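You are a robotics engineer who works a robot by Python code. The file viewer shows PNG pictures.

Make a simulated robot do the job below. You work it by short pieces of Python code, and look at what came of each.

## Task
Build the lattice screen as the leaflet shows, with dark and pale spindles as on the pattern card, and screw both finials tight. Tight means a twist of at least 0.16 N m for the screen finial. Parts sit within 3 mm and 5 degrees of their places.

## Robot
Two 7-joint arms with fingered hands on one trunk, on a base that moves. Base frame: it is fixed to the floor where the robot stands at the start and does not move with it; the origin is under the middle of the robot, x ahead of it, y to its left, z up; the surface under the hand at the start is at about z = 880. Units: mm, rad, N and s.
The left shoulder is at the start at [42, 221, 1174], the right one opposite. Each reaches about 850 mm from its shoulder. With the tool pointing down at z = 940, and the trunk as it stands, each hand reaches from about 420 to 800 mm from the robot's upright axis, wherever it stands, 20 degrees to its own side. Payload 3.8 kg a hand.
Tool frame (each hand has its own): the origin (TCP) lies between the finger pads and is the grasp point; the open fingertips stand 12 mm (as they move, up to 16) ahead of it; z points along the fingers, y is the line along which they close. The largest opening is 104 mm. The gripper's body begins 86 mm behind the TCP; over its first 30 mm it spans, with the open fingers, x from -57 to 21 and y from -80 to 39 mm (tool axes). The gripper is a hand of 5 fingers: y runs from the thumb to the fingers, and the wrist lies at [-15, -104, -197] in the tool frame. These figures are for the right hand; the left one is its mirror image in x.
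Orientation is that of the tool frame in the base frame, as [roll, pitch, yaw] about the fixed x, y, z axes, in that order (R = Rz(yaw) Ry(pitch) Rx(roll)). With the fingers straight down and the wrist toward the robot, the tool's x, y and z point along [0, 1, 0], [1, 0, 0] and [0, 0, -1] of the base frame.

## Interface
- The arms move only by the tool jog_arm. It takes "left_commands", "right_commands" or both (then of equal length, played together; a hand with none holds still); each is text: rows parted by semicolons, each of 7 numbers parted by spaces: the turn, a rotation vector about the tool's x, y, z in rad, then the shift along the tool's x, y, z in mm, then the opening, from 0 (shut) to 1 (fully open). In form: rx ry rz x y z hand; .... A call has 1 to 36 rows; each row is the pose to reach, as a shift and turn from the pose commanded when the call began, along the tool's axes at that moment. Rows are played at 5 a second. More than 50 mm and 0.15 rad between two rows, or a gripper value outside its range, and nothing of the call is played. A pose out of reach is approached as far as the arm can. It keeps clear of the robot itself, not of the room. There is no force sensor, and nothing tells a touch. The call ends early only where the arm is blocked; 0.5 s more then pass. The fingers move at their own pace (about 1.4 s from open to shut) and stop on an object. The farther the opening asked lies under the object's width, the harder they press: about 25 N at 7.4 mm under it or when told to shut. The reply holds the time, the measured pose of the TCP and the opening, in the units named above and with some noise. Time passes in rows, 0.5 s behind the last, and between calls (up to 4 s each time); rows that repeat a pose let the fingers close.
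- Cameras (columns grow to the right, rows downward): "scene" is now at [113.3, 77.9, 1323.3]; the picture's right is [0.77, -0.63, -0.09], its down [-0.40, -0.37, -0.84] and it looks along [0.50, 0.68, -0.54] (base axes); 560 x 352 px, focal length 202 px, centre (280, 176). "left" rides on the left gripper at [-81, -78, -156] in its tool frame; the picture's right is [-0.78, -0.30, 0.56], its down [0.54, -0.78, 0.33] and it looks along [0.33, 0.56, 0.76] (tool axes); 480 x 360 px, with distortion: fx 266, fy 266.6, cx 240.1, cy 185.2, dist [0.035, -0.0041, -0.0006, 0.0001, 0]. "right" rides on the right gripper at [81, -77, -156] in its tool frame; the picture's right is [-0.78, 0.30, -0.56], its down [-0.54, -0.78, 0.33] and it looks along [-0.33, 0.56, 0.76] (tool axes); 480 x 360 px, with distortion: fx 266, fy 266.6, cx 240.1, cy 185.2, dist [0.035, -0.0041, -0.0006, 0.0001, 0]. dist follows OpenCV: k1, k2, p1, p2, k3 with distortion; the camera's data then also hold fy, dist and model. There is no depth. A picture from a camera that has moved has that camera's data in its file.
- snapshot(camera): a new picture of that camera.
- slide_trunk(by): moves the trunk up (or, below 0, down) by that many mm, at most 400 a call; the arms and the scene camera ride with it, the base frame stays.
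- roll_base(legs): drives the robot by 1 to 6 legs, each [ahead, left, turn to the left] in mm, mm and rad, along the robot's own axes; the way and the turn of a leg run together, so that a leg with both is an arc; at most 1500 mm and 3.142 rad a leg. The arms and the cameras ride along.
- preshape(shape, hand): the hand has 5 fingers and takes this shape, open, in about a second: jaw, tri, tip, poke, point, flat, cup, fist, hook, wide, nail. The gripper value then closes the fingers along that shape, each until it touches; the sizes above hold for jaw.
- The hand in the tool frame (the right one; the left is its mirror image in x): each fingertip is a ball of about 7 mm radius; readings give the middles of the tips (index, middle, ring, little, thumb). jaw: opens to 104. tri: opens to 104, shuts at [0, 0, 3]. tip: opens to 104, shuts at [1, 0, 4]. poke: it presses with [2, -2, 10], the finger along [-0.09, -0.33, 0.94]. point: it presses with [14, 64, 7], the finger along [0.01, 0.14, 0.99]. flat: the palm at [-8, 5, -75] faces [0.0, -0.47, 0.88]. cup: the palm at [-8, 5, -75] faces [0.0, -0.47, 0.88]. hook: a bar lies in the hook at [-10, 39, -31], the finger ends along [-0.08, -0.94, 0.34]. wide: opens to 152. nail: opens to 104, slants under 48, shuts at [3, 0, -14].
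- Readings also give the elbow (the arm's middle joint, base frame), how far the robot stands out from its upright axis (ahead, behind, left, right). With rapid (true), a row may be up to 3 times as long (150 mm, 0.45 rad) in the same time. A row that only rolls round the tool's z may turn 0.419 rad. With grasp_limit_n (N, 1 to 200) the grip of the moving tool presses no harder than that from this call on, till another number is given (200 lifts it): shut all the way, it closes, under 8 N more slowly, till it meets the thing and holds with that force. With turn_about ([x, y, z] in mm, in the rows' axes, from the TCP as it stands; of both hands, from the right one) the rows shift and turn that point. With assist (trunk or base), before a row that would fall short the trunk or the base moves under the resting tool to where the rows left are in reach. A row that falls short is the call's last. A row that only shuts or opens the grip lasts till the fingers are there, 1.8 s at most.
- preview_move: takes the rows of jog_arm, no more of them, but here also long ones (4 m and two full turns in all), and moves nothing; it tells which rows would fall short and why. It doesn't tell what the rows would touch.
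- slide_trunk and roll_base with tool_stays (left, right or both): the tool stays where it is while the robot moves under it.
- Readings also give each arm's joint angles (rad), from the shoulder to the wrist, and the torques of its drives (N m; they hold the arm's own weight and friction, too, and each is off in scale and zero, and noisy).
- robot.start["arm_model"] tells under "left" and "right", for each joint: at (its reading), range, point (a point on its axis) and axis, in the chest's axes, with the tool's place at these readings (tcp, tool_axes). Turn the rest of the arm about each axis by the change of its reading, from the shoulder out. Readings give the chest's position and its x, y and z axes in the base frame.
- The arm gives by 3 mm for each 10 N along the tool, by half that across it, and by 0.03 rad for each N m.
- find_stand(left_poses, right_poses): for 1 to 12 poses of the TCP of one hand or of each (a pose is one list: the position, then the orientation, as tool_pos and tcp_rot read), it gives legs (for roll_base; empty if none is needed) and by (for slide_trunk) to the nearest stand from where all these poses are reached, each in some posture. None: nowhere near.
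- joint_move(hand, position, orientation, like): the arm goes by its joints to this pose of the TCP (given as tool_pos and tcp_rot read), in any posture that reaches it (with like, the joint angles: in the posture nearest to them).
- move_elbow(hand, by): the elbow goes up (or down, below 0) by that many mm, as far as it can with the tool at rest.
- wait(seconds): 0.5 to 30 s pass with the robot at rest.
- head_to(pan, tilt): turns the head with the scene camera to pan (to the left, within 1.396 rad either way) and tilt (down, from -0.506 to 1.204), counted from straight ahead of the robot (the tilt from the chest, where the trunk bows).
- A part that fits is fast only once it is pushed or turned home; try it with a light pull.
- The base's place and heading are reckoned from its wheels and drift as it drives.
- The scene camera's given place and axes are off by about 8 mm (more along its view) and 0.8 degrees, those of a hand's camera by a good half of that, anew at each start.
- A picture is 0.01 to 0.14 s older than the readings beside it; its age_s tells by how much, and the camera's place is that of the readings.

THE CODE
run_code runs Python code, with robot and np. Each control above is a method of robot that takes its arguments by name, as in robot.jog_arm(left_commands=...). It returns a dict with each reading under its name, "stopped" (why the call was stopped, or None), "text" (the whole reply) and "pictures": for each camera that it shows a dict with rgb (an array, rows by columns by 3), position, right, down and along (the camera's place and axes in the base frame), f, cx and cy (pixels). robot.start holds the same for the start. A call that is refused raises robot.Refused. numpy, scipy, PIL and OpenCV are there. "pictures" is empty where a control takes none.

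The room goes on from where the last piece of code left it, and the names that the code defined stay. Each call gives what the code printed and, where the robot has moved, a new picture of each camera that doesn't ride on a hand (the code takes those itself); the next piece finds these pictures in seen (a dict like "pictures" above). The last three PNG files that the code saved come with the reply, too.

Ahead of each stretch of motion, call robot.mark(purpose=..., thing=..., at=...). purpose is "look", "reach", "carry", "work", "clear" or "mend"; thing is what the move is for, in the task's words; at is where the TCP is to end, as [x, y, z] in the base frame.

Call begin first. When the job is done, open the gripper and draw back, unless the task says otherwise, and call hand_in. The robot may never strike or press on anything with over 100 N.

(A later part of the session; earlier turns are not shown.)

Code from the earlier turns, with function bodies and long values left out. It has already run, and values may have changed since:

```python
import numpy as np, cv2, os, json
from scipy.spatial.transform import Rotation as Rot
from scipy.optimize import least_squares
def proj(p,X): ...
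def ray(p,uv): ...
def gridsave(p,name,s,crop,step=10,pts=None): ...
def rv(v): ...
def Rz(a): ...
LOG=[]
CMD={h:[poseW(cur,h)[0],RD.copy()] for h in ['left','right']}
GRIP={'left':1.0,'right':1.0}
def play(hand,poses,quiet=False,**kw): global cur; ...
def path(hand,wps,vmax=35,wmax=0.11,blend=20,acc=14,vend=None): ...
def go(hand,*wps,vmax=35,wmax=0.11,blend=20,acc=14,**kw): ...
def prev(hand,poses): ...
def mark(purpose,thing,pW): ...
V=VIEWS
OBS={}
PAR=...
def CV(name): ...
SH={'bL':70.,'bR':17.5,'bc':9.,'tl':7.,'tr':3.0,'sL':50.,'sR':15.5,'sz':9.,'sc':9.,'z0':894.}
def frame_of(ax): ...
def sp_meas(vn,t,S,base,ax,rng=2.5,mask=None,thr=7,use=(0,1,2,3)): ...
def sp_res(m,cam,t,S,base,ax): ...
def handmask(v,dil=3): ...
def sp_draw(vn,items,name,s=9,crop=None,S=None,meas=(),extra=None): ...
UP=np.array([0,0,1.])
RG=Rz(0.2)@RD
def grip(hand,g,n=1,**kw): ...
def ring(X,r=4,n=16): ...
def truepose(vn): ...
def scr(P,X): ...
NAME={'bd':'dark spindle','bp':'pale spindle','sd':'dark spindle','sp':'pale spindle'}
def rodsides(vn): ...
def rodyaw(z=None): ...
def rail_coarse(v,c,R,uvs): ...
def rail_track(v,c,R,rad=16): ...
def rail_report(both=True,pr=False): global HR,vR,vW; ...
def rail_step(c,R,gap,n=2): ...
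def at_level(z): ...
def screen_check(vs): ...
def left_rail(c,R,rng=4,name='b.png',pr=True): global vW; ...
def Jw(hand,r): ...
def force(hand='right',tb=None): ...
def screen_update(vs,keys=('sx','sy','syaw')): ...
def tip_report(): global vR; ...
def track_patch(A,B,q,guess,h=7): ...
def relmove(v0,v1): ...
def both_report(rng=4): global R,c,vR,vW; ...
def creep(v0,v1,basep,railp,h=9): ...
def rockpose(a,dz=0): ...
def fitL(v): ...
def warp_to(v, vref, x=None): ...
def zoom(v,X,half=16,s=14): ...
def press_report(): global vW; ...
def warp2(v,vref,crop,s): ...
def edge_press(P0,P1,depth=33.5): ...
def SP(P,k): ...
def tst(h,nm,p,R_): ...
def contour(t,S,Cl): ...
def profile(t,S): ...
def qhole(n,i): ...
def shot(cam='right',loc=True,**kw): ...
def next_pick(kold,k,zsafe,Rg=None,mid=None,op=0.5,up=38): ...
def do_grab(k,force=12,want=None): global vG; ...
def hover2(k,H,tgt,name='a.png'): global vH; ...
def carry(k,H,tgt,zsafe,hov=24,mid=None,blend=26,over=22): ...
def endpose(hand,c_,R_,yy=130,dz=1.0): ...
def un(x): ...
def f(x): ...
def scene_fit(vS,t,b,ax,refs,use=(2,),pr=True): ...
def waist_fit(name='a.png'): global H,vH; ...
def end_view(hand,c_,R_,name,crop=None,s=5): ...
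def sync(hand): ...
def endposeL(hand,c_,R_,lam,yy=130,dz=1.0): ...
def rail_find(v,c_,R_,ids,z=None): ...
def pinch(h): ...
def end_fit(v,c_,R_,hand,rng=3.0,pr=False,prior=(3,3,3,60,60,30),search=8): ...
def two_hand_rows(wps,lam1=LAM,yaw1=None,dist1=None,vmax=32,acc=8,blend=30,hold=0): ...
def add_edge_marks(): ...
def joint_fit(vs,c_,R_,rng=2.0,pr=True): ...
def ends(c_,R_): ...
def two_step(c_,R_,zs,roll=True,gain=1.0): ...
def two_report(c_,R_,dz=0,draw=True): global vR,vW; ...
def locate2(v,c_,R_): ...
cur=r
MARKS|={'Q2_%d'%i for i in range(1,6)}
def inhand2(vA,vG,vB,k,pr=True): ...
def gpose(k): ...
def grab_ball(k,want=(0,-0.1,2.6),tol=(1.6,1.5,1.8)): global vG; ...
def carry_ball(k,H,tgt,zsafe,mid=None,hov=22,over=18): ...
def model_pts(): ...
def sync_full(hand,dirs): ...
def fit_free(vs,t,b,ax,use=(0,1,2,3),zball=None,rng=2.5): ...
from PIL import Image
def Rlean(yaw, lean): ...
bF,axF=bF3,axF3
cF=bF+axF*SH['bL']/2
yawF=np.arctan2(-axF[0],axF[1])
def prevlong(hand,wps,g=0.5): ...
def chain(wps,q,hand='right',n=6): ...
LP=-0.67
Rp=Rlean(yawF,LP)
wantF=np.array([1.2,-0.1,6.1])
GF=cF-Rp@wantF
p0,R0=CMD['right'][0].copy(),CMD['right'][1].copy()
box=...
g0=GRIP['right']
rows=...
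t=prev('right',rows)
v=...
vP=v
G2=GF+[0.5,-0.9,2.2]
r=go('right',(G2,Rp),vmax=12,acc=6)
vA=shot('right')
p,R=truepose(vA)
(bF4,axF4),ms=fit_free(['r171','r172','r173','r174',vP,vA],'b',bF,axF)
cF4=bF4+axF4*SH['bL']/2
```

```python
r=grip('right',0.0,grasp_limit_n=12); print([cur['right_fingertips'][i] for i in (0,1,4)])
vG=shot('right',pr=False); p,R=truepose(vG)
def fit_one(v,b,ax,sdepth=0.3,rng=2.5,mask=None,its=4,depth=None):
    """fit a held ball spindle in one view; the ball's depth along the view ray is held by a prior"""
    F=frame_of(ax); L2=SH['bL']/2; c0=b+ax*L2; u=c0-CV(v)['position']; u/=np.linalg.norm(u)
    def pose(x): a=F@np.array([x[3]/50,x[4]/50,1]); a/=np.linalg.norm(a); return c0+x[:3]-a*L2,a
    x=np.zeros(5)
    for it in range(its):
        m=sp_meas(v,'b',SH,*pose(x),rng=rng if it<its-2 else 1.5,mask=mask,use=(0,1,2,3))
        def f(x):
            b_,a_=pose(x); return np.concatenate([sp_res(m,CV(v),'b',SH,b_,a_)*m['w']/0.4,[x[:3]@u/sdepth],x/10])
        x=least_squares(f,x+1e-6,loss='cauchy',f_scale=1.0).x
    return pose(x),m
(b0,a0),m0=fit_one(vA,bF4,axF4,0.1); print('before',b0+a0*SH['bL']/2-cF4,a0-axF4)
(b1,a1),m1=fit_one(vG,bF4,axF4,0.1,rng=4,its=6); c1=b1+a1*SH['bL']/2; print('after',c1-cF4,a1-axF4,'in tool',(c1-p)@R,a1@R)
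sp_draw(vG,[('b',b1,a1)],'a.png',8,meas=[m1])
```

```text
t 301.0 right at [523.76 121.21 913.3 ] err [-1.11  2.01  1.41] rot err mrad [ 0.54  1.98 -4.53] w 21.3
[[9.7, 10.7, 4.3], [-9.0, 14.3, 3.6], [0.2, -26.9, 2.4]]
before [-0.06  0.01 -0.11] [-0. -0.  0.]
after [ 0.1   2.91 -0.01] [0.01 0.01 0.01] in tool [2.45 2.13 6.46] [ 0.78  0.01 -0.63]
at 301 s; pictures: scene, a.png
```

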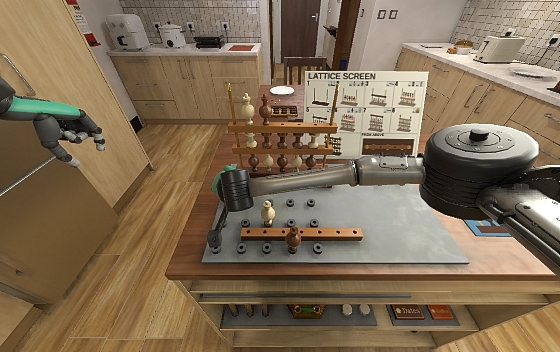

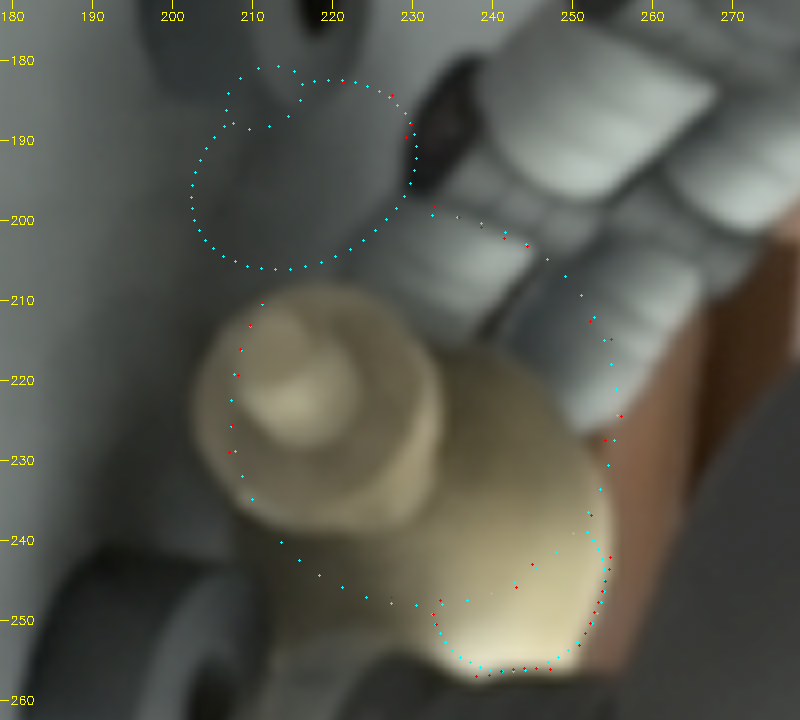

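```python
tips=np.array(cur['right_fingertips']); print(tips, cur['right_grip_width'])
cam=CV(vG)
# ball centre from the picture, depth from the fingertips
def along_ray(uv,d): 
    r_=ray(cam,np.array(uv,float)); r_=r_[1] if isinstance(r_,tuple) else r_
    return cam['position']+r_/np.linalg.norm(r_)*d
d0=np.linalg.norm(cF4-cam['position']); print(d0)
for dd in (-6,-3,0,3):
    X=along_ray((231,239.5),d0+dd); print(dd,X.round(1),((X-p)@R).round(1),np.linalg.norm(tips[[0,1,4]]-(X-p)@R,axis=1).round(1), np.hypot(*(X[:2]-[PAR['C3x'],PAR['C3y']])).round(1))
gridsave(np.clip(255*(V[vG]['rgb']/255.)**0.6*1.1,0,255).astype(np.uint8),'a.png',7,(165,170,285,300),10)
gridsave(np.clip(255*(V[vA]['rgb']/255.)**0.6*1.1,0,255).astype(np.uint8),'b.png',7,(165,170,285,300),10)
print([ (p+R@tips[i]).round(1) for i in (0,1,4)])
```

```text
[[  9.7  10.7   4.3]
 [ -9.   14.3   3.6]
 [-24.6  -6.5 -61.6]
 [-35.7  -7.6 -66.5]
 [  0.2 -26.9   2.4]] 21.3
192.32484754620884
-6 [521.5 110.9 907.5] [ 0.  -9.9  3.7] [22.8 25.8 17.1] 20.2
-3 [524.2 110.7 906.3] [-1.2 -8.8  6.2] [22.4 24.5 18.6] 22.0
0 [527.  110.5 905.1] [-2.5 -7.7  8.7] [22.5 23.5 20.4] 24.0
3 [529.7 110.3 903.9] [-3.8 -6.6 11.2] [22.9 22.8 22.5] 26.2
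[array([524.9, 132.5, 901. ]), array([539.1, 128.9, 913.1]), array([512.5,  96.4, 908.4])]
at 301 s; pictures: a.png, b.png
```

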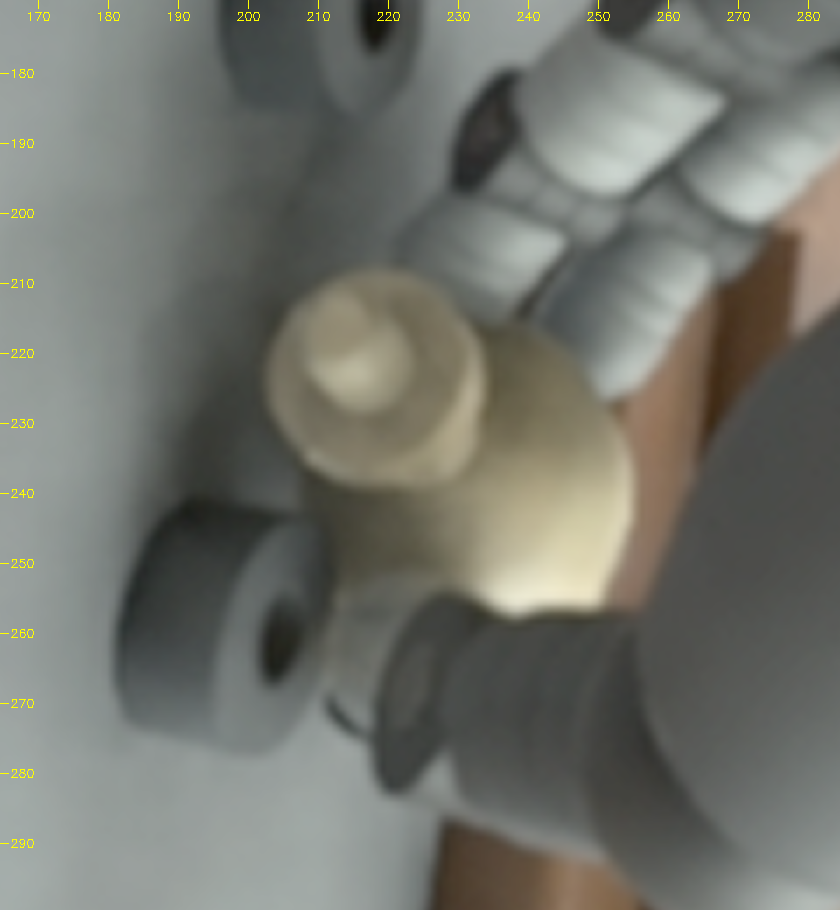

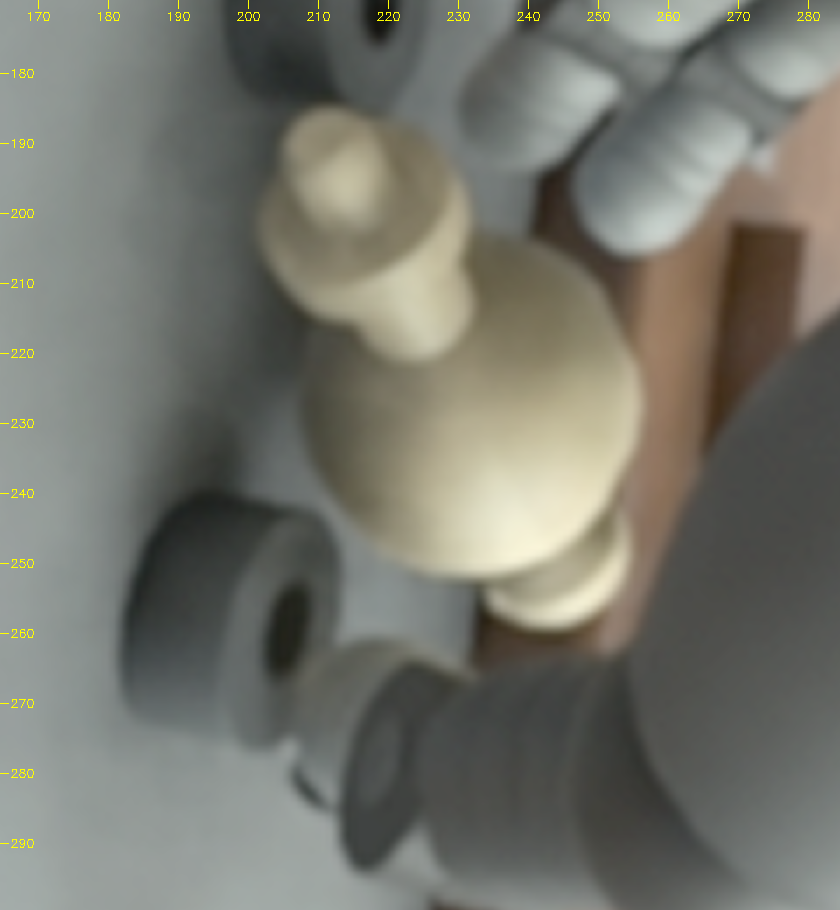

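```python
print(force('right',np.array(LOG[-2]['right_joint torques'])), LOG[-2]['clock'],LOG[-1]['clock'])
X=along_ray((231,239.5),d0+3.5)
Xt=along_ray((217.5,223),d0+3.5-34.5); a_=(Xt-X)/np.linalg.norm(Xt-X); print(np.linalg.norm(Xt-X),a_)
for sd_ in (0.3,5):
    (b1,a1),m1=fit_one(vG,X-a_*SH['bL']/2,a_,sd_,rng=2.5,its=6,mask=None); c1=b1+a1*SH['bL']/2
    print(sd_,c1,a1,'tool',(c1-p)@R,a1@R,np.linalg.norm(tips[[0,1,4]]-(c1-p)@R,axis=1).round(1),np.hypot(*(c1[:2]-[PAR['C3x'],PAR['C3y']])).round(1))
sp_draw(vG,[('b',b1,a1)],'a.png',8,meas=[m1])
vs=shot('scene',loc=False); im=Image.fromarray(V[vs]['rgb'].astype(np.uint8)).crop((180,140,320,260)); im.resize((im.width*7,im.height*7),Image.LANCZOS).save('b.png')
vl=shot('left',loc=False); Image.fromarray(V[vl]['rgb'].astype(np.uint8)).save('c.png')
```

```text
[ 0.49 -1.6  -0.93] 298.9 301.0
37.19554606587327 [-0.95  0.3   0.13]
0.3 [530.14 110.43 903.68] [-0.94  0.32  0.1 ] tool [-3.85 -6.21 11.55] [ 0.71 -0.16 -0.69] [22.9 22.6 23. ] 26.6
5 [529.39 110.51 903.89] [-0.94  0.32  0.11] tool [-3.43 -6.5  10.96] [ 0.7  -0.16 -0.69] [22.6 22.8 22.4] 26.0
at 301 s; pictures: a.png, b.png, c.png
```

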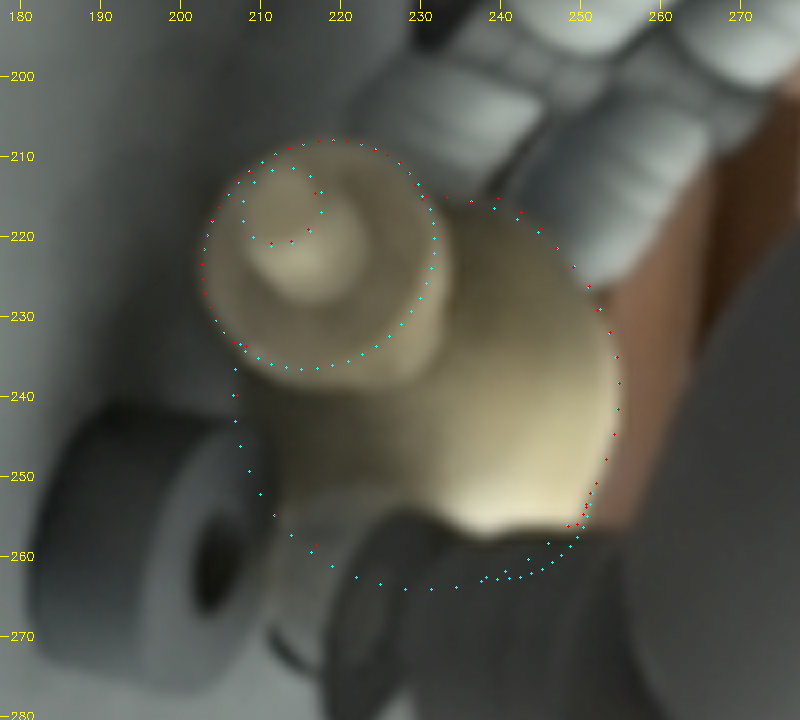

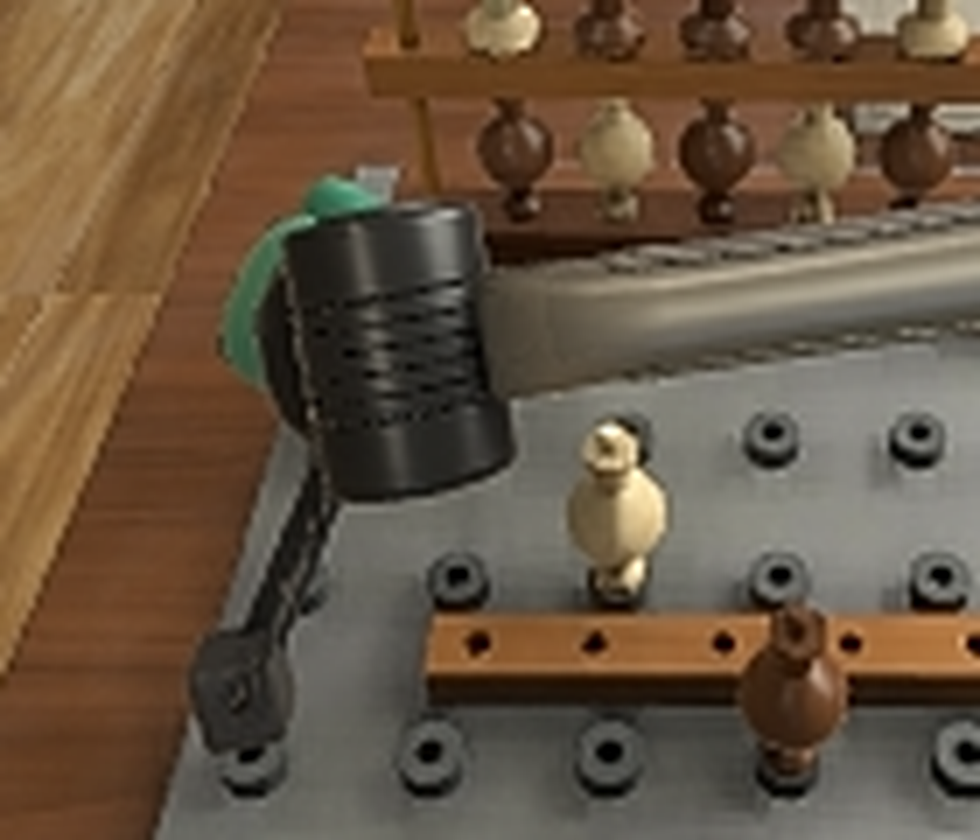

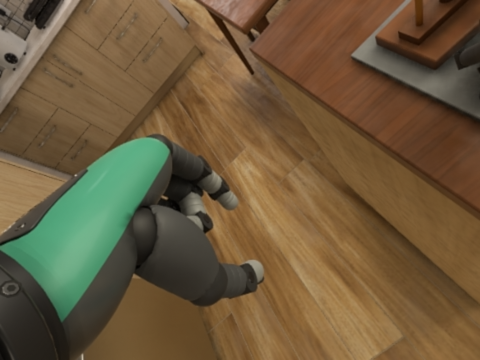

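```python
mark('mend','fallen pale spindle',c1)
r=grip('right',0.48)
vA=shot('right',pr=False); p,R=truepose(vA)
(b2,a2),m1=fit_one(vA,b1,a1,2.0,rng=4,its=7); c2=b2+a2*SH['bL']/2
print(c2,a2,'tool',(c2-p)@R,a2@R,np.hypot(*(c2[:2]-[PAR['C3x'],PAR['C3y']])).round(1)); print(p-CMD['right'][0])
sp_draw(vA,[('b',b2,a2)],'a.png',8,meas=[m1])
```

```text
t 302.7 right at [526.29 119.48 911.2 ] err [ 1.42  0.27 -0.69] rot err mrad [-1.54  3.09 -4.39] w 49.4
[529.45 109.84 904.06] [-0.93  0.32  0.16] tool [-3.64 -6.81 10.26] [ 0.67 -0.16 -0.73] 25.7
[-0.28  1.01 -2.05]
at 303 s; pictures: scene, a.png
```

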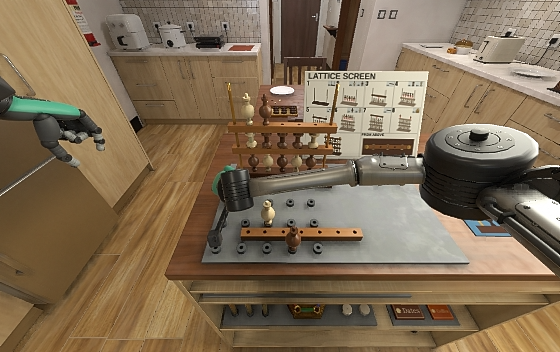

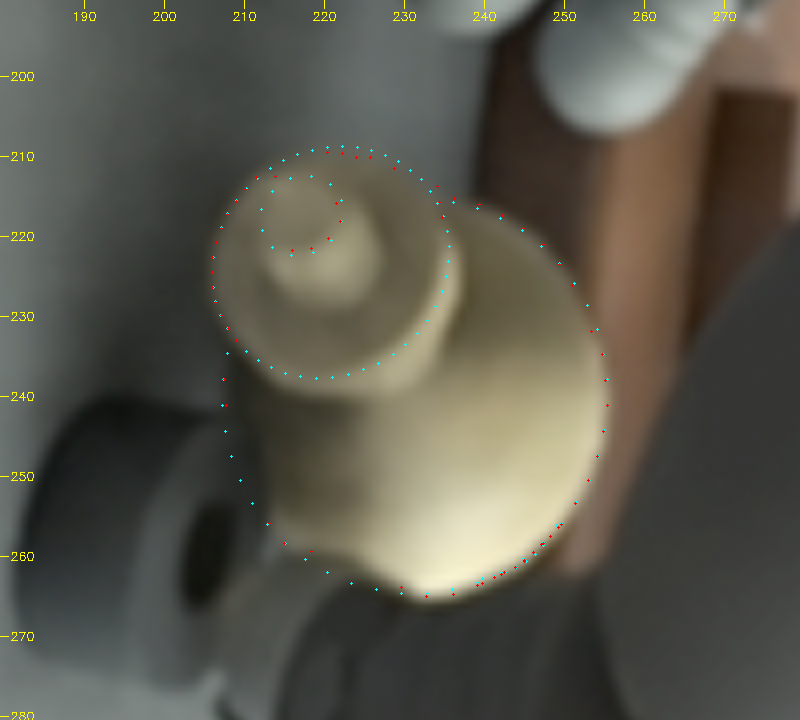

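```python
cF=np.array([529.8,110.0,903.9]); Rp=Rlean(1.39,-0.6); wantF=np.array([-0.2,-0.3,3.0]); trk=np.array([-0.3,1.0,-2.0])
GF=cF-Rp@wantF-trk
rows=path('right',[(GF+[0,0,5],Rp),(GF,Rp)],vmax=20,wmax=0.09,acc=8,blend=4)
rows=[r_ for r_ in rows]; rows+= [] 
t=prev('right',rows); print(len(rows),t[:100]); assert t.startswith('every')
for p_,R_,g_ in rows: print((p_+trk+R_@np.array([0.3,-33,3.2])).round(1))
r=play('right',rows)
vA=shot('right'); p,R=truepose(vA)
(b2,a2),m1=fit_one(vA,b2,a2,2.0,rng=3,its=6); c2=b2+a2*SH['bL']/2
print(c2,a2,'tool',(c2-p)@R,a2@R); print(p-CMD['right'][0]); print([ (p+R@np.array(cur['right_fingertips'][i])).round(1) for i in (0,1,4)])
sp_draw(vA,[('b',b2,a2)],'a.png',8,meas=[m1]); Image.fromarray(V[vA]['rgb'].astype(np.uint8)).resize((960,720)).save('b.png')
```

```text
7 every row is in reach
right fingertips at the last pose, as now bent (base frame): [[342.0, 715.0, 9
[511.3  89.5 907.3]
[513.1  87.6 907.5]
[516.   84.7 907.8]
[518.9  81.9 908.1]
[521.9  79.3 908.3]
[523.6  77.9 907.1]
[523.6  77.9 903.5]
t 304.7 right at [527.54 112.38 909.  ] err [-0.79  2.75  0.74] rot err mrad [-0.3   1.07  1.05] w 49.4
r184 n 6 med 0.21 [-1.14  1.87 -0.3  -0.15 -0.3   1.07] out []
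[529.52 109.32 903.86] [-0.94  0.31  0.17] tool [-0.27 -2.02  4.43] [ 0.71  0.13 -0.69]
[-1.12  2.17 -0.9 ]
[array([527.9, 144.6, 900. ]), array([542.9, 141.4, 909.2]), array([522.1,  79.6, 904.7])]
at 305 s; pictures: scene, a.png, b.png
```

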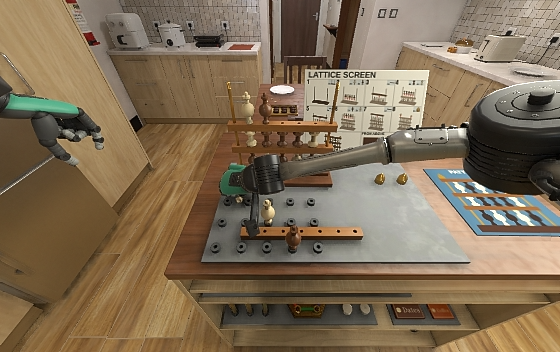

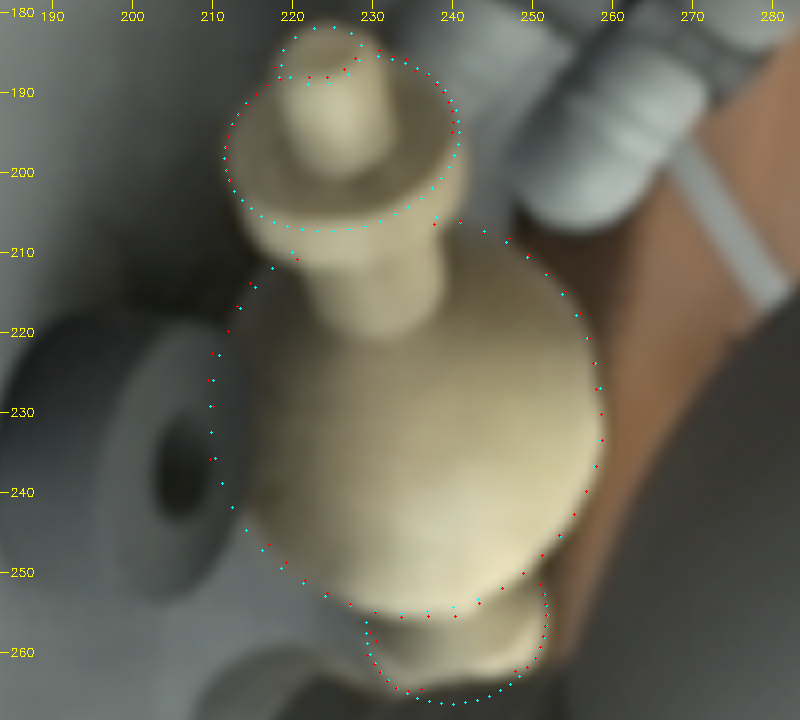

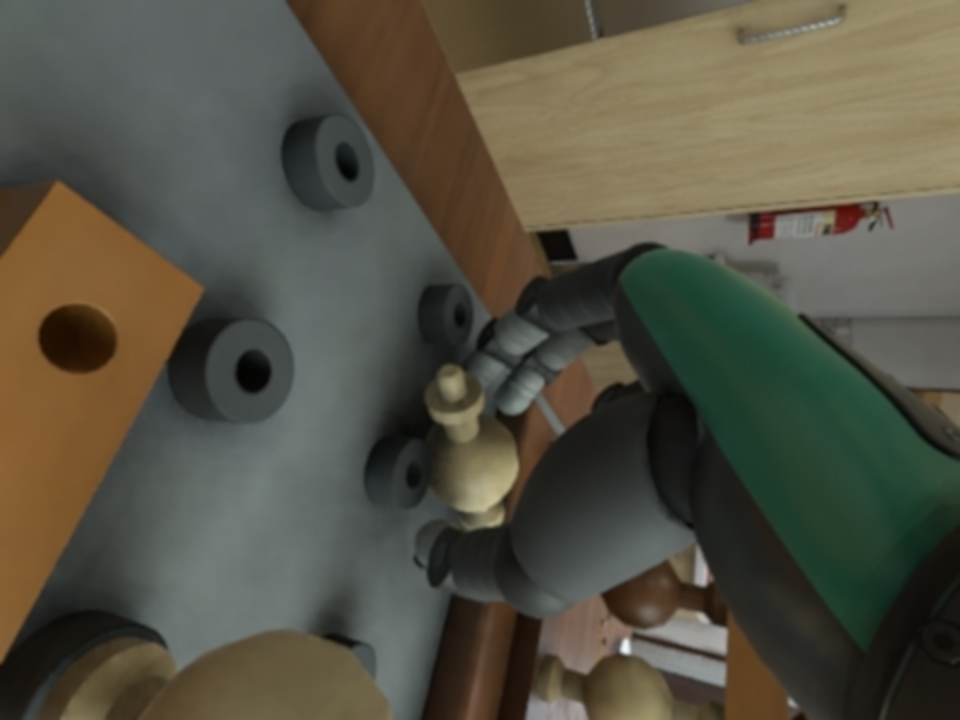

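```python
e=(c2-p)@R-np.array([-0.2,-0.4,2.4])
play('right',[(CMD['right'][0]+R@e,Rp,0.48)])
vA=shot('right',pr=False); p,R=truepose(vA)
(b2,a2),m1=fit_one(vA,b2,a2,1.0,rng=3,its=6); c2=b2+a2*SH['bL']/2; d=(c2-p)@R; print(c2,'tool',d,a2@R)
if abs(d[0])<1.5 and abs(d[1]+0.3)<1.3 and d[2]<3.8:
    r=grip('right',0.0,grasp_limit_n=7); print([cur['right_fingertips'][i] for i in (0,1,4)])
    vG=shot('right',pr=False); p,R=truepose(vG)
    (b1,a1),m1=fit_one(vG,b2,a2,1.0,rng=3,its=6); c1=b1+a1*SH['bL']/2; tips=np.array(cur['right_fingertips'])
    print(c1,a1,'tool',(c1-p)@R,a1@R,np.linalg.norm(tips[[0,1,4]]-(c1-p)@R,axis=1).round(1))
    sp_draw(vG,[('b',b1,a1)],'a.png',8,meas=[m1])
```

```text
t 305.1 right at [529.47 108.52 906.1 ] err [ 0.26  0.71 -0.52] rot err mrad [ 0.3  -1.07 -2.28] w 49.8
[529.18 109.33 903.96] tool [-0.04 -0.46  1.42] [ 0.71  0.13 -0.69]
t 306.8 right at [529.19 108.6  906.2 ] err [-0.03  0.79 -0.42] rot err mrad [ 0.3  -1.07 -2.28] w 24.0
[[8.8, 18.0, 4.1], [-9.2, 19.7, 4.0], [0.4, -23.1, 2.5]]
[529.4  107.74 904.18] [-0.92  0.34  0.2 ] tool [-0.79 -1.83  1.77] [ 0.68  0.17 -0.71] [22.1 23.2 21.3]
at 307 s; pictures: scene, a.png
```

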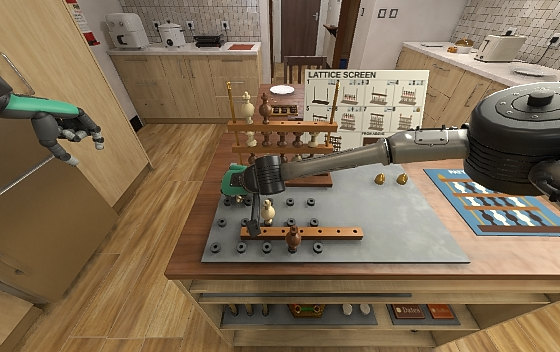

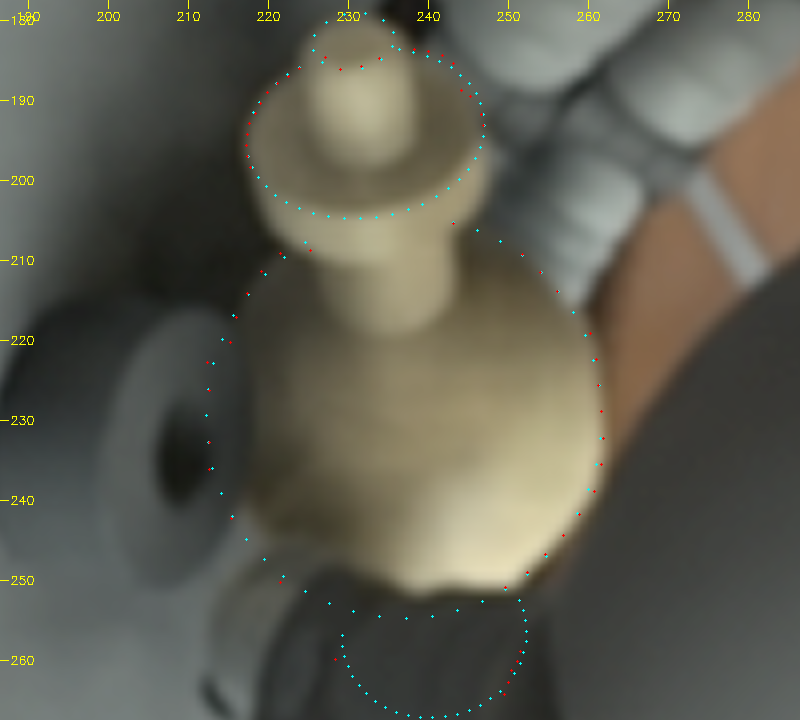

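```python
def Rplace(a_t,yaw):
    # tool orientation with a_t (tool axes) upright and the closing line at this yaw
    e3=np.array(a_t,float)/np.linalg.norm(a_t); e1=np.array([0,1.,0])-e3[1]*e3; e1/=np.linalg.norm(e1); T=np.stack([e1,np.cross(e3,e1),e3])
    return Rz(yaw)@T
a_t=a1@R; c_t=(c1-p)@R
RQ=Rplace(a_t,-0.55); print(RQ.T, RQ@a_t)
tgt=qhole(2,3); MARKS.discard('Q2_3')
p0,R0=CMD['right'][0].copy(),CMD['right'][1].copy()
w=Rot.from_matrix(RQ@R0.T).as_rotvec(); print(w,np.linalg.norm(w))
Ri=lambda s: rv(w*s)@R0
hov=tgt+[0,0,22+SH['bL']/2]-RQ@c_t
rows=path('right',[(p0+[-3,2,45],R0),((505,100,1030),Ri(0.08)),((490,45,1130),Ri(0.55)),((520,5,1160),Ri(1))],vmax=30,wmax=0.135,acc=9,blend=26)
t=prev('right',rows); print(len(rows),t[:100])
cams=np.array([[81,-77,-156],[-15,-104,-197]])
for p_,R_,g_ in rows:
    Q=p_+box@R_.T; j=np.argmax(Q[:,0]); print(p_.round(),Q[j].round(),(p_+cams@R_.T).round().tolist())
```

```text
[[ 0.28  0.68  0.68]
 [ 0.84 -0.52  0.17]
 [ 0.47  0.53 -0.71]] [-0.  0.  1.]
[ 1.46  0.48 -1.48] 2.137045190644581
22 every row is in reach
right fingertips at the last pose, as now bent (base frame): [[390.0, 585.0, 1
[529. 108. 912.] [588. 140. 938.] [[363.0, 60.0, 995.0], [413.0, 24.0, 1083.0]]
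[528. 109. 926.] [587. 141. 952.] [[362.0, 61.0, 1009.0], [412.0, 24.0, 1097.0]]
[525. 109. 949.] [585. 140. 976.] [[359.0, 62.0, 1032.0], [409.0, 24.0, 1120.0]]
[519. 106. 978.] [ 580.  135. 1005.] [[352.0, 62.0, 1062.0], [402.0, 20.0, 1147.0]]
[ 511.  103. 1007.] [ 573.  128. 1034.] [[344.0, 62.0, 1091.0], [393.0, 14.0, 1174.0]]
[ 505.   98. 1031.] [ 569.  117. 1057.] [[337.0, 62.0, 1115.0], [385.0, 7.0, 1195.0]]
[ 503.   91. 1046.] [ 569.  103. 1072.] [[334.0, 63.0, 1133.0], [378.0, -3.0, 1205.0]]
[ 501.   84. 1059.] [ 568.   87. 1084.] [[332.0, 63.0, 1149.0], [372.0, -13.0, 1214.0]]
[ 499.   77. 1073.] [ 567.   71. 1096.] [[331.0, 63.0, 1166.0], [365.0, -22.0, 1222.0]]
[ 497.   69. 1086.] [ 564.   55. 1106.] [[331.0, 62.0, 1183.0], [359.0, -31.0, 1230.0]]
[ 495.   62. 1099.] [ 561.   40. 1116.] [[332.0, 61.0, 1201.0], [352.0, -38.0, 1239.0]]
[ 493.   54. 1113.] [ 557.   25. 1125.] [[333.0, 59.0, 1220.0], [344.0, -44.0, 1247.0]]
[ 491.   47. 1125.] [ 554.    8. 1174.] [[336.0, 57.0, 1237.0], [338.0, -50.0, 1255.0]]
[ 493.   41. 1133.] [ 553.   -8. 1176.] [[342.0, 54.0, 1251.0], [335.0, -53.0, 1259.0]]
[ 497.   35. 1137.] [ 553.  -23. 1173.] [[351.0, 51.0, 1261.0], [334.0, -55.0, 1259.0]]
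[ 501.   30. 1141.] [ 553.  -36. 1170.] [[361.0, 47.0, 1271.0], [333.0, -57.0, 1260.0]]
[ 506.   24. 1146.] [ 551.  -49. 1167.] [[371.0, 42.0, 1281.0], [333.0, -57.0, 1262.0]]
[ 510.   19. 1150.] [ 554.   10. 1205.] [[381.0, 36.0, 1291.0], [334.0, -57.0, 1264.0]]
[ 514.   13. 1154.] [ 558.   20. 1173.] [[391.0, 29.0, 1300.0], [334.0, -57.0, 1267.0]]
[ 517.    9. 1157.] [ 563.   11. 1176.] [[399.0, 23.0, 1307.0], [336.0, -56.0, 1270.0]]
[ 519.    6. 1159.] [ 565.    6. 1177.] [[403.0, 19.0, 1312.0], [336.0, -55.0, 1272.0]]
[ 520.    5. 1160.] [ 566.    4. 1178.] [[405.0, 17.0, 1313.0], [337.0, -55.0, 1272.0]]
at 307 s; pictures: scene
```

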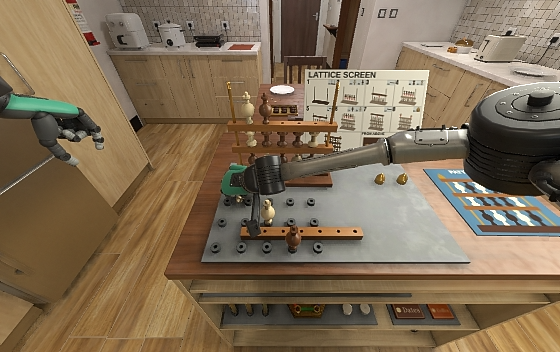

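```python
rows=path('right',[(p0+[-3,2,45],R0),((505,100,1030),Ri(0.08)),((490,45,1130),Ri(0.55)),((530,3,1158),Ri(1)),(hov+[0,0,20],RQ),(hov,RQ)],vmax=30,wmax=0.135,acc=9,blend=24)
t=prev('right',rows); print(len(rows),t[:100]); assert t.startswith('every')
mark('carry','fallen pale spindle',hov-[0,0,22]); r=play('right',rows,grasp_limit_n=12)
MARKS|={'hC3','hC4'}
vH=shot('right'); p,R=truepose(vH); tips=np.array(cur['right_fingertips']); print(tips[[0,1,4]])
cg=p+R@c_t; ag=R@a_t
(b,ax),m1=fit_one(vH,cg-ag*SH['bL']/2,ag,1.0,rng=3,its=6,mask=handmask(V[vH])); c=b+ax*SH['bL']/2
print('foot-hole',b-tgt,'lean',ax[:2]*1000,'tool',(c-p)@R,ax@R,np.linalg.norm(tips[[0,1,4]]-(c-p)@R,axis=1).round(1))
sp_draw(vH,[('b',b,ax)],'a.png',8,meas=[m1],extra=proj(CV(vH),ring(tgt))); Image.fromarray(V[vH]['rgb'].astype(np.uint8)).resize((960,720)).save('b.png')
```

```text
26 every row is in reach
right fingertips at the last pose, as now bent (base frame): [[491.0, 609.0, 1
t 312.5 right at [ 623.43    1.05 1134.9 ] err [-1.2  -0.09 -0.47] rot err mrad [-1.57 -0.13  1.67] w 23.2
r187 n 9 med 0.06 [-0.19  1.84 -0.78 -0.86 -0.05 -0.24] out []
[[  8.6  17.4   3.6]
 [ -8.6  18.8   4. ]
 [  0.8 -21.9   2.3]]
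foot-hole [ 2.09  0.6  20.54] lean [-29.81 -15.25] tool [-0.97 -0.68  2.58] [ 0.66  0.15 -0.73] [20.5 21.  21.3]
at 313 s; pictures: scene, a.png, b.png
```

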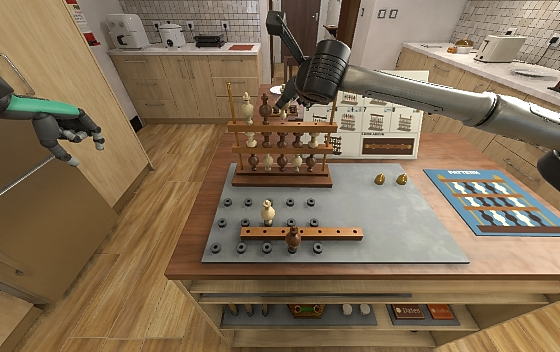

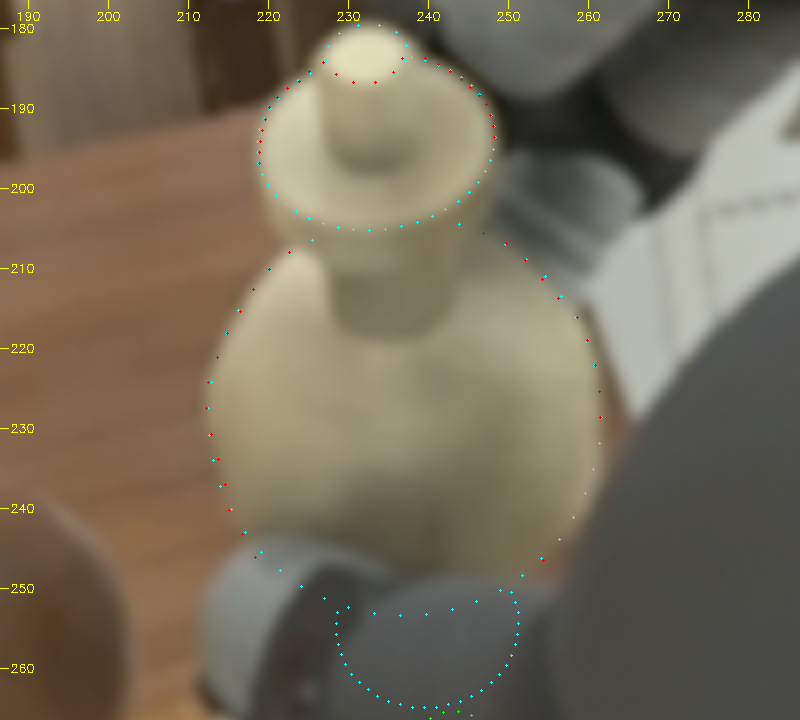

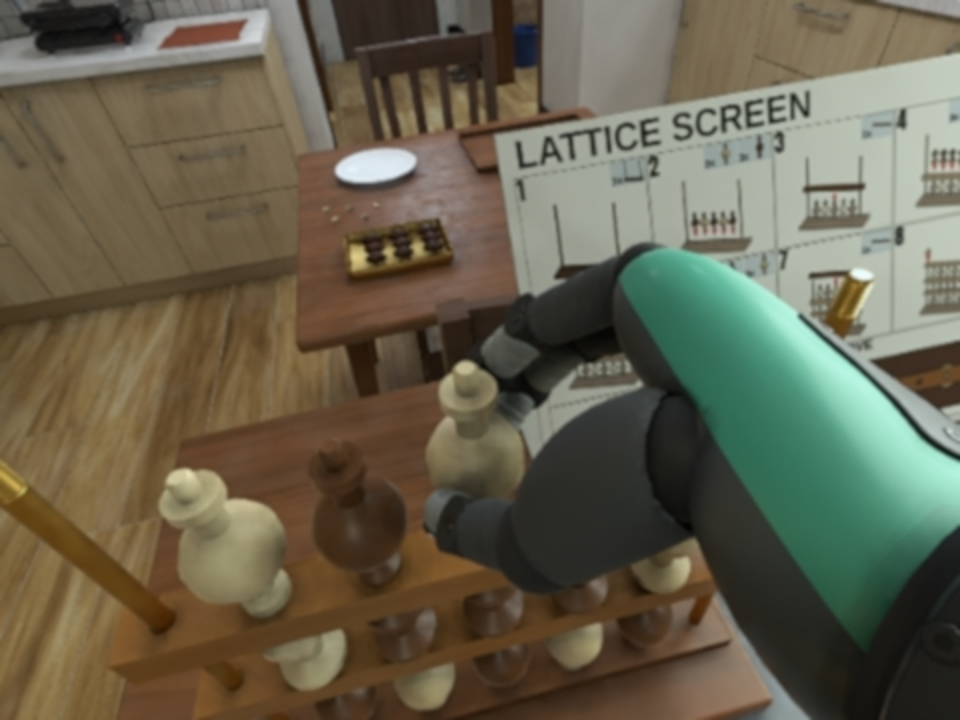

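```python
print([(k_[1],) for k_ in OBS if k_[0]==vH])
its=[]
for i in (1,2):
    q_=qhole(2,i); L2=SH['bL']/2
    x=np.zeros(4); mk=handmask(V[vH])
    def pose(x): a=np.r_[x[2:]/50,1]; return q_+np.r_[x[:2],0],a/np.linalg.norm(a)
    for it in range(4):
        m=sp_meas(vH,'b',SH,*pose(x),rng=2.0,mask=mk,use=(0,1,2,3))
        x=least_squares(lambda x:np.r_[sp_res(m,CV(vH),'b',SH,*pose(x))*m['w']/0.4,x[2:]/0.3],x+1e-6,loss='cauchy').x
    print(i,x.round(2)); its.append(('b',q_,UP))
sp_draw(vH,its+[('b',b,ax)],'a.png',5,crop=(60,170,280,330),extra=proj(CV(vH),np.vstack([ring(qhole(2,i)) for i in (0,3,4)]+[[scr(PAR,[sx_,y_,PAR['sz']+160.2]) for y_ in range(-146,147,6) for sx_ in (-PAR['sw'],PAR['sw'])]])))
for sd_ in (0.2,1,5):
    (b_,a_),m_=fit_one(vH,b,ax,sd_,rng=1.5,its=4,mask=handmask(V[vH])); c_=b_+a_*L2
    print(sd_,'tip-hole',b_-a_*9.2-tgt,'lean',a_[:2]*1000,'tool',(c_-p)@R,np.linalg.norm(tips[[0,1,4]]-(c_-p)@R,axis=1).round(1))
```

```text
[('L:SF:-130',), ('L:SF:-104',), ('L:SF:-78',), ('L:SF:-52',), ('L:SF:-26',), ('L:DL:195',), ('L:DL:207',), ('L:DL:219',), ('L:DL:231',)]
1 [ 0.85  2.11  0.07 -0.29]
2 [ 0.37  1.64 -0.35 -0.7 ]
0.2 tip-hole [ 2.38  0.73 11.33] lean [-29.85 -15.23] tool [-0.97 -0.67  2.59] [20.5 21.  21.3]
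1 tip-hole [ 2.56  0.7  11.14] lean [-29.5  -15.14] tool [-1.07 -0.52  2.8 ] [20.4 20.8 21.5]
5 tip-hole [ 2.75  0.66 10.94] lean [-29.12 -15.03] tool [-1.16 -0.36  3.02] [20.3 20.6 21.6]
at 313 s; pictures: a.png
```

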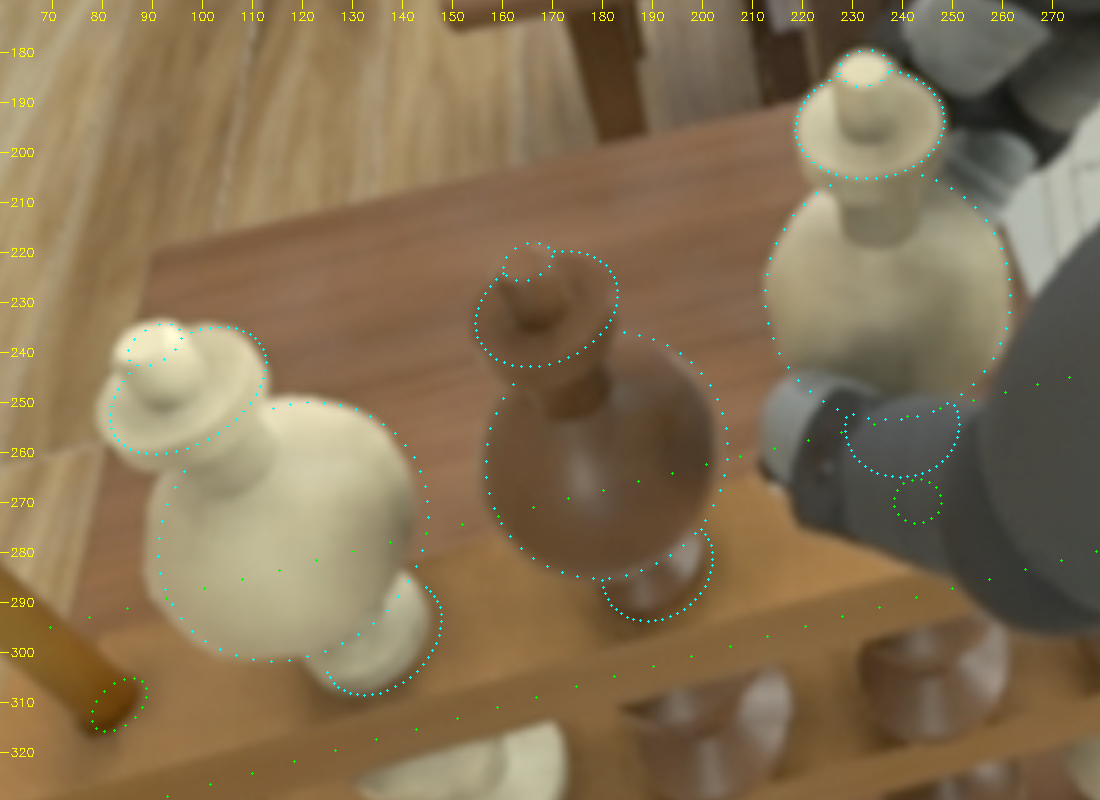

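```python
def neigh(v,idx=(1,2),n=2):
    mk=handmask(V[v]); out=[]
    for i in idx:
        q_=qhole(n,i); x=np.zeros(4)
        def pose(x): a=np.r_[x[2:]/50,1]; return q_+np.r_[x[:2],0],a/np.linalg.norm(a)
        for it in range(5):
            m=sp_meas(v,'b',SH,*pose(x),rng=2.5 if it<3 else 1.5,mask=mk,use=(0,1,2,3))
            x=least_squares(lambda x:np.r_[sp_res(m,CV(v),'b',SH,*pose(x))*m['w']/0.4,x[2:]/0.3],x+1e-6,loss='cauchy').x
        out.append(x)
    return np.array(out)
def check3(a_t,c_t,name='a.png'):
    global vH
    vH=shot('right'); p,R=truepose(vH); cg=p+R@c_t; ag=R@a_t
    (b,ax),m1=fit_one(vH,cg-ag*L2,ag,0.2,rng=3,its=6,mask=handmask(V[vH])); c=b+ax*L2
    nb=neigh(vH); t_=tgt+np.r_[nb[:,:2].T@[0.35,0.65],0]
    print('neighbours',nb.round(2).tolist()); print('foot-hole',b-t_,'tip-hole',b-ax*9.2-t_,'lean',ax[:2]*1000,'tool',(c-p)@R,ax@R)
    sp_draw(vH,[('b',qhole(2,i)+t_-tgt,UP) for i in (1,2)]+[('b',b,ax)],name,5,crop=(70,165,290,325))
    return b,ax,t_,(c-p)@R,ax@R
t3=tgt+[0.5,1.7,0]
p0,R0=CMD['right'][0].copy(),CMD['right'][1].copy(); dR=rv(np.cross(ax,UP)); pT=t3+dR@(p0-b); RT=dR@R0
c_t=(b+ax*L2-p)@R; a_t=ax@R
r=play('right',[(pT+[0,0,z],RT,0) for z in (17,13.5,12)])
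b,ax,t3,c_t,a_t=check3(a_t,c_t)
```

```text
t 313.4 right at [ 624.5    4.9 1126.3] err [ 0.3   2.07 -0.57] rot err mrad [ 1.42 -2.32 -0.47] w 23.2
r188 n 11 med 0.05 [-0.58  2.38 -2.02 -0.76 -0.6  -0.35] out []
neighbours [[1.17, 2.18, 0.02, -0.08], [2.76, 2.11, -2.22, -0.88]]
foot-hole [-1.37  0.85 11.78] tip-hole [-1.38  0.85  2.58] lean [ 0.86 -0.17] tool [-1.06 -0.78  2.56] [ 0.66  0.15 -0.73]
at 313 s; pictures: scene, a.png
```

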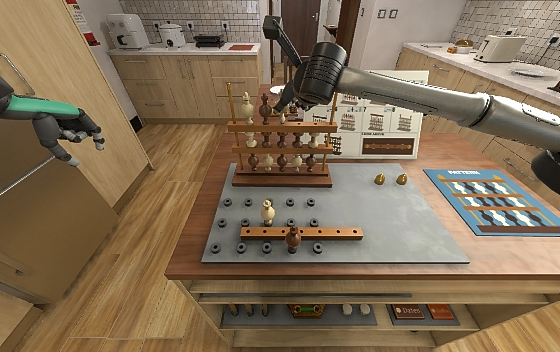

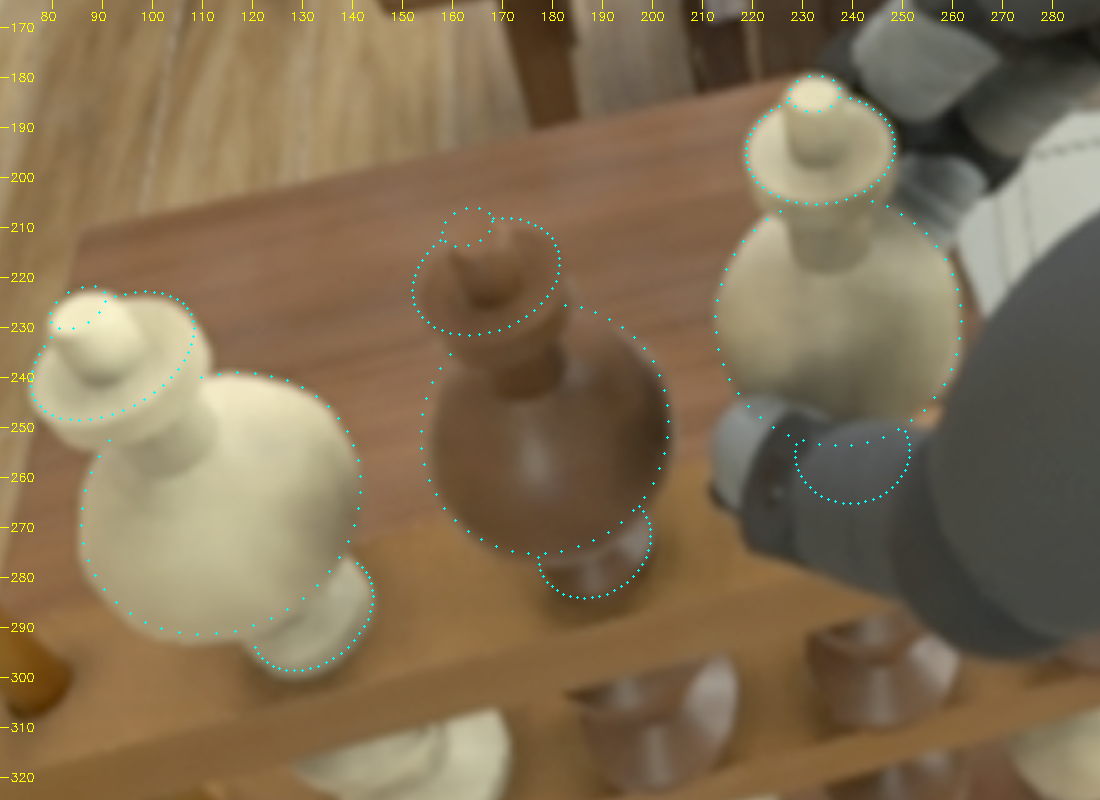

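```python
def neigh(v,idx=(1,2),n=2):
    mk=handmask(V[v]); out=[]
    for i in idx:
        q_=qhole(n,i); x=np.array([0.7,1.6,0,0])
        def pose(x): a=np.r_[x[2:]/50,1]; return q_+np.r_[x[:2],0],a/np.linalg.norm(a)
        for it in range(4):
            m=sp_meas(v,'b',SH,*pose(x),rng=2.0 if it<2 else 1.5,mask=mk,use=(0,1,2,3))
            x=least_squares(lambda x:np.r_[sp_res(m,CV(v),'b',SH,*pose(x))*m['w']/0.4,x[2:]/0.05],x+1e-6,loss='cauchy').x
        out.append(x)
    return np.array(out)
print(neigh('r187').round(2),neigh('r188').round(2))
p0=CMD['right'][0].copy()
r=play('right',[(p0+[0.4,-1.1,-1.0],RT,0),(p0+[0.4,-1.1,-3],RT,0),(p0+[0.4,-1.1,-5],RT,0)])
b,ax,t3,c_t2,a_t2=check3(a_t,c_t); print(cur['right_fingertips'])
```

```text
[[ 0.88  2.11  0.01 -0.29]
 [ 0.06  1.26 -0.01 -0.41]] [[ 1.18  2.14  0.01 -0.02]
 [ 0.41  1.21 -0.01 -0.02]]
t 314.4 right at [ 625.57    2.01 1123.5 ] err [0.97 0.28 1.63] rot err mrad [ 1.42 -2.32 -0.47] w 23.3
r189 n 10 med 0.04 [ 0.08  0.54 -0.96 -0.22 -0.07 -0.08] out []
neighbours [[1.07, 1.78, -0.01, -0.17], [0.46, 0.88, -0.01, -0.01]]
foot-hole [0.87 0.01 7.26] tip-hole [ 0.9  -0.03 -1.94] lean [-3.36  4.33] tool [-0.96 -0.59  2.54] [ 0.66  0.15 -0.73]
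[[8.3, 17.4, 4.1], [-9.4, 19.2, 4.1], [-24.9, -4.1, -64.9], [-37.6, -6.5, -71.2], [0.8, -21.9, 2.3]]
at 314 s; pictures: scene, a.png
```

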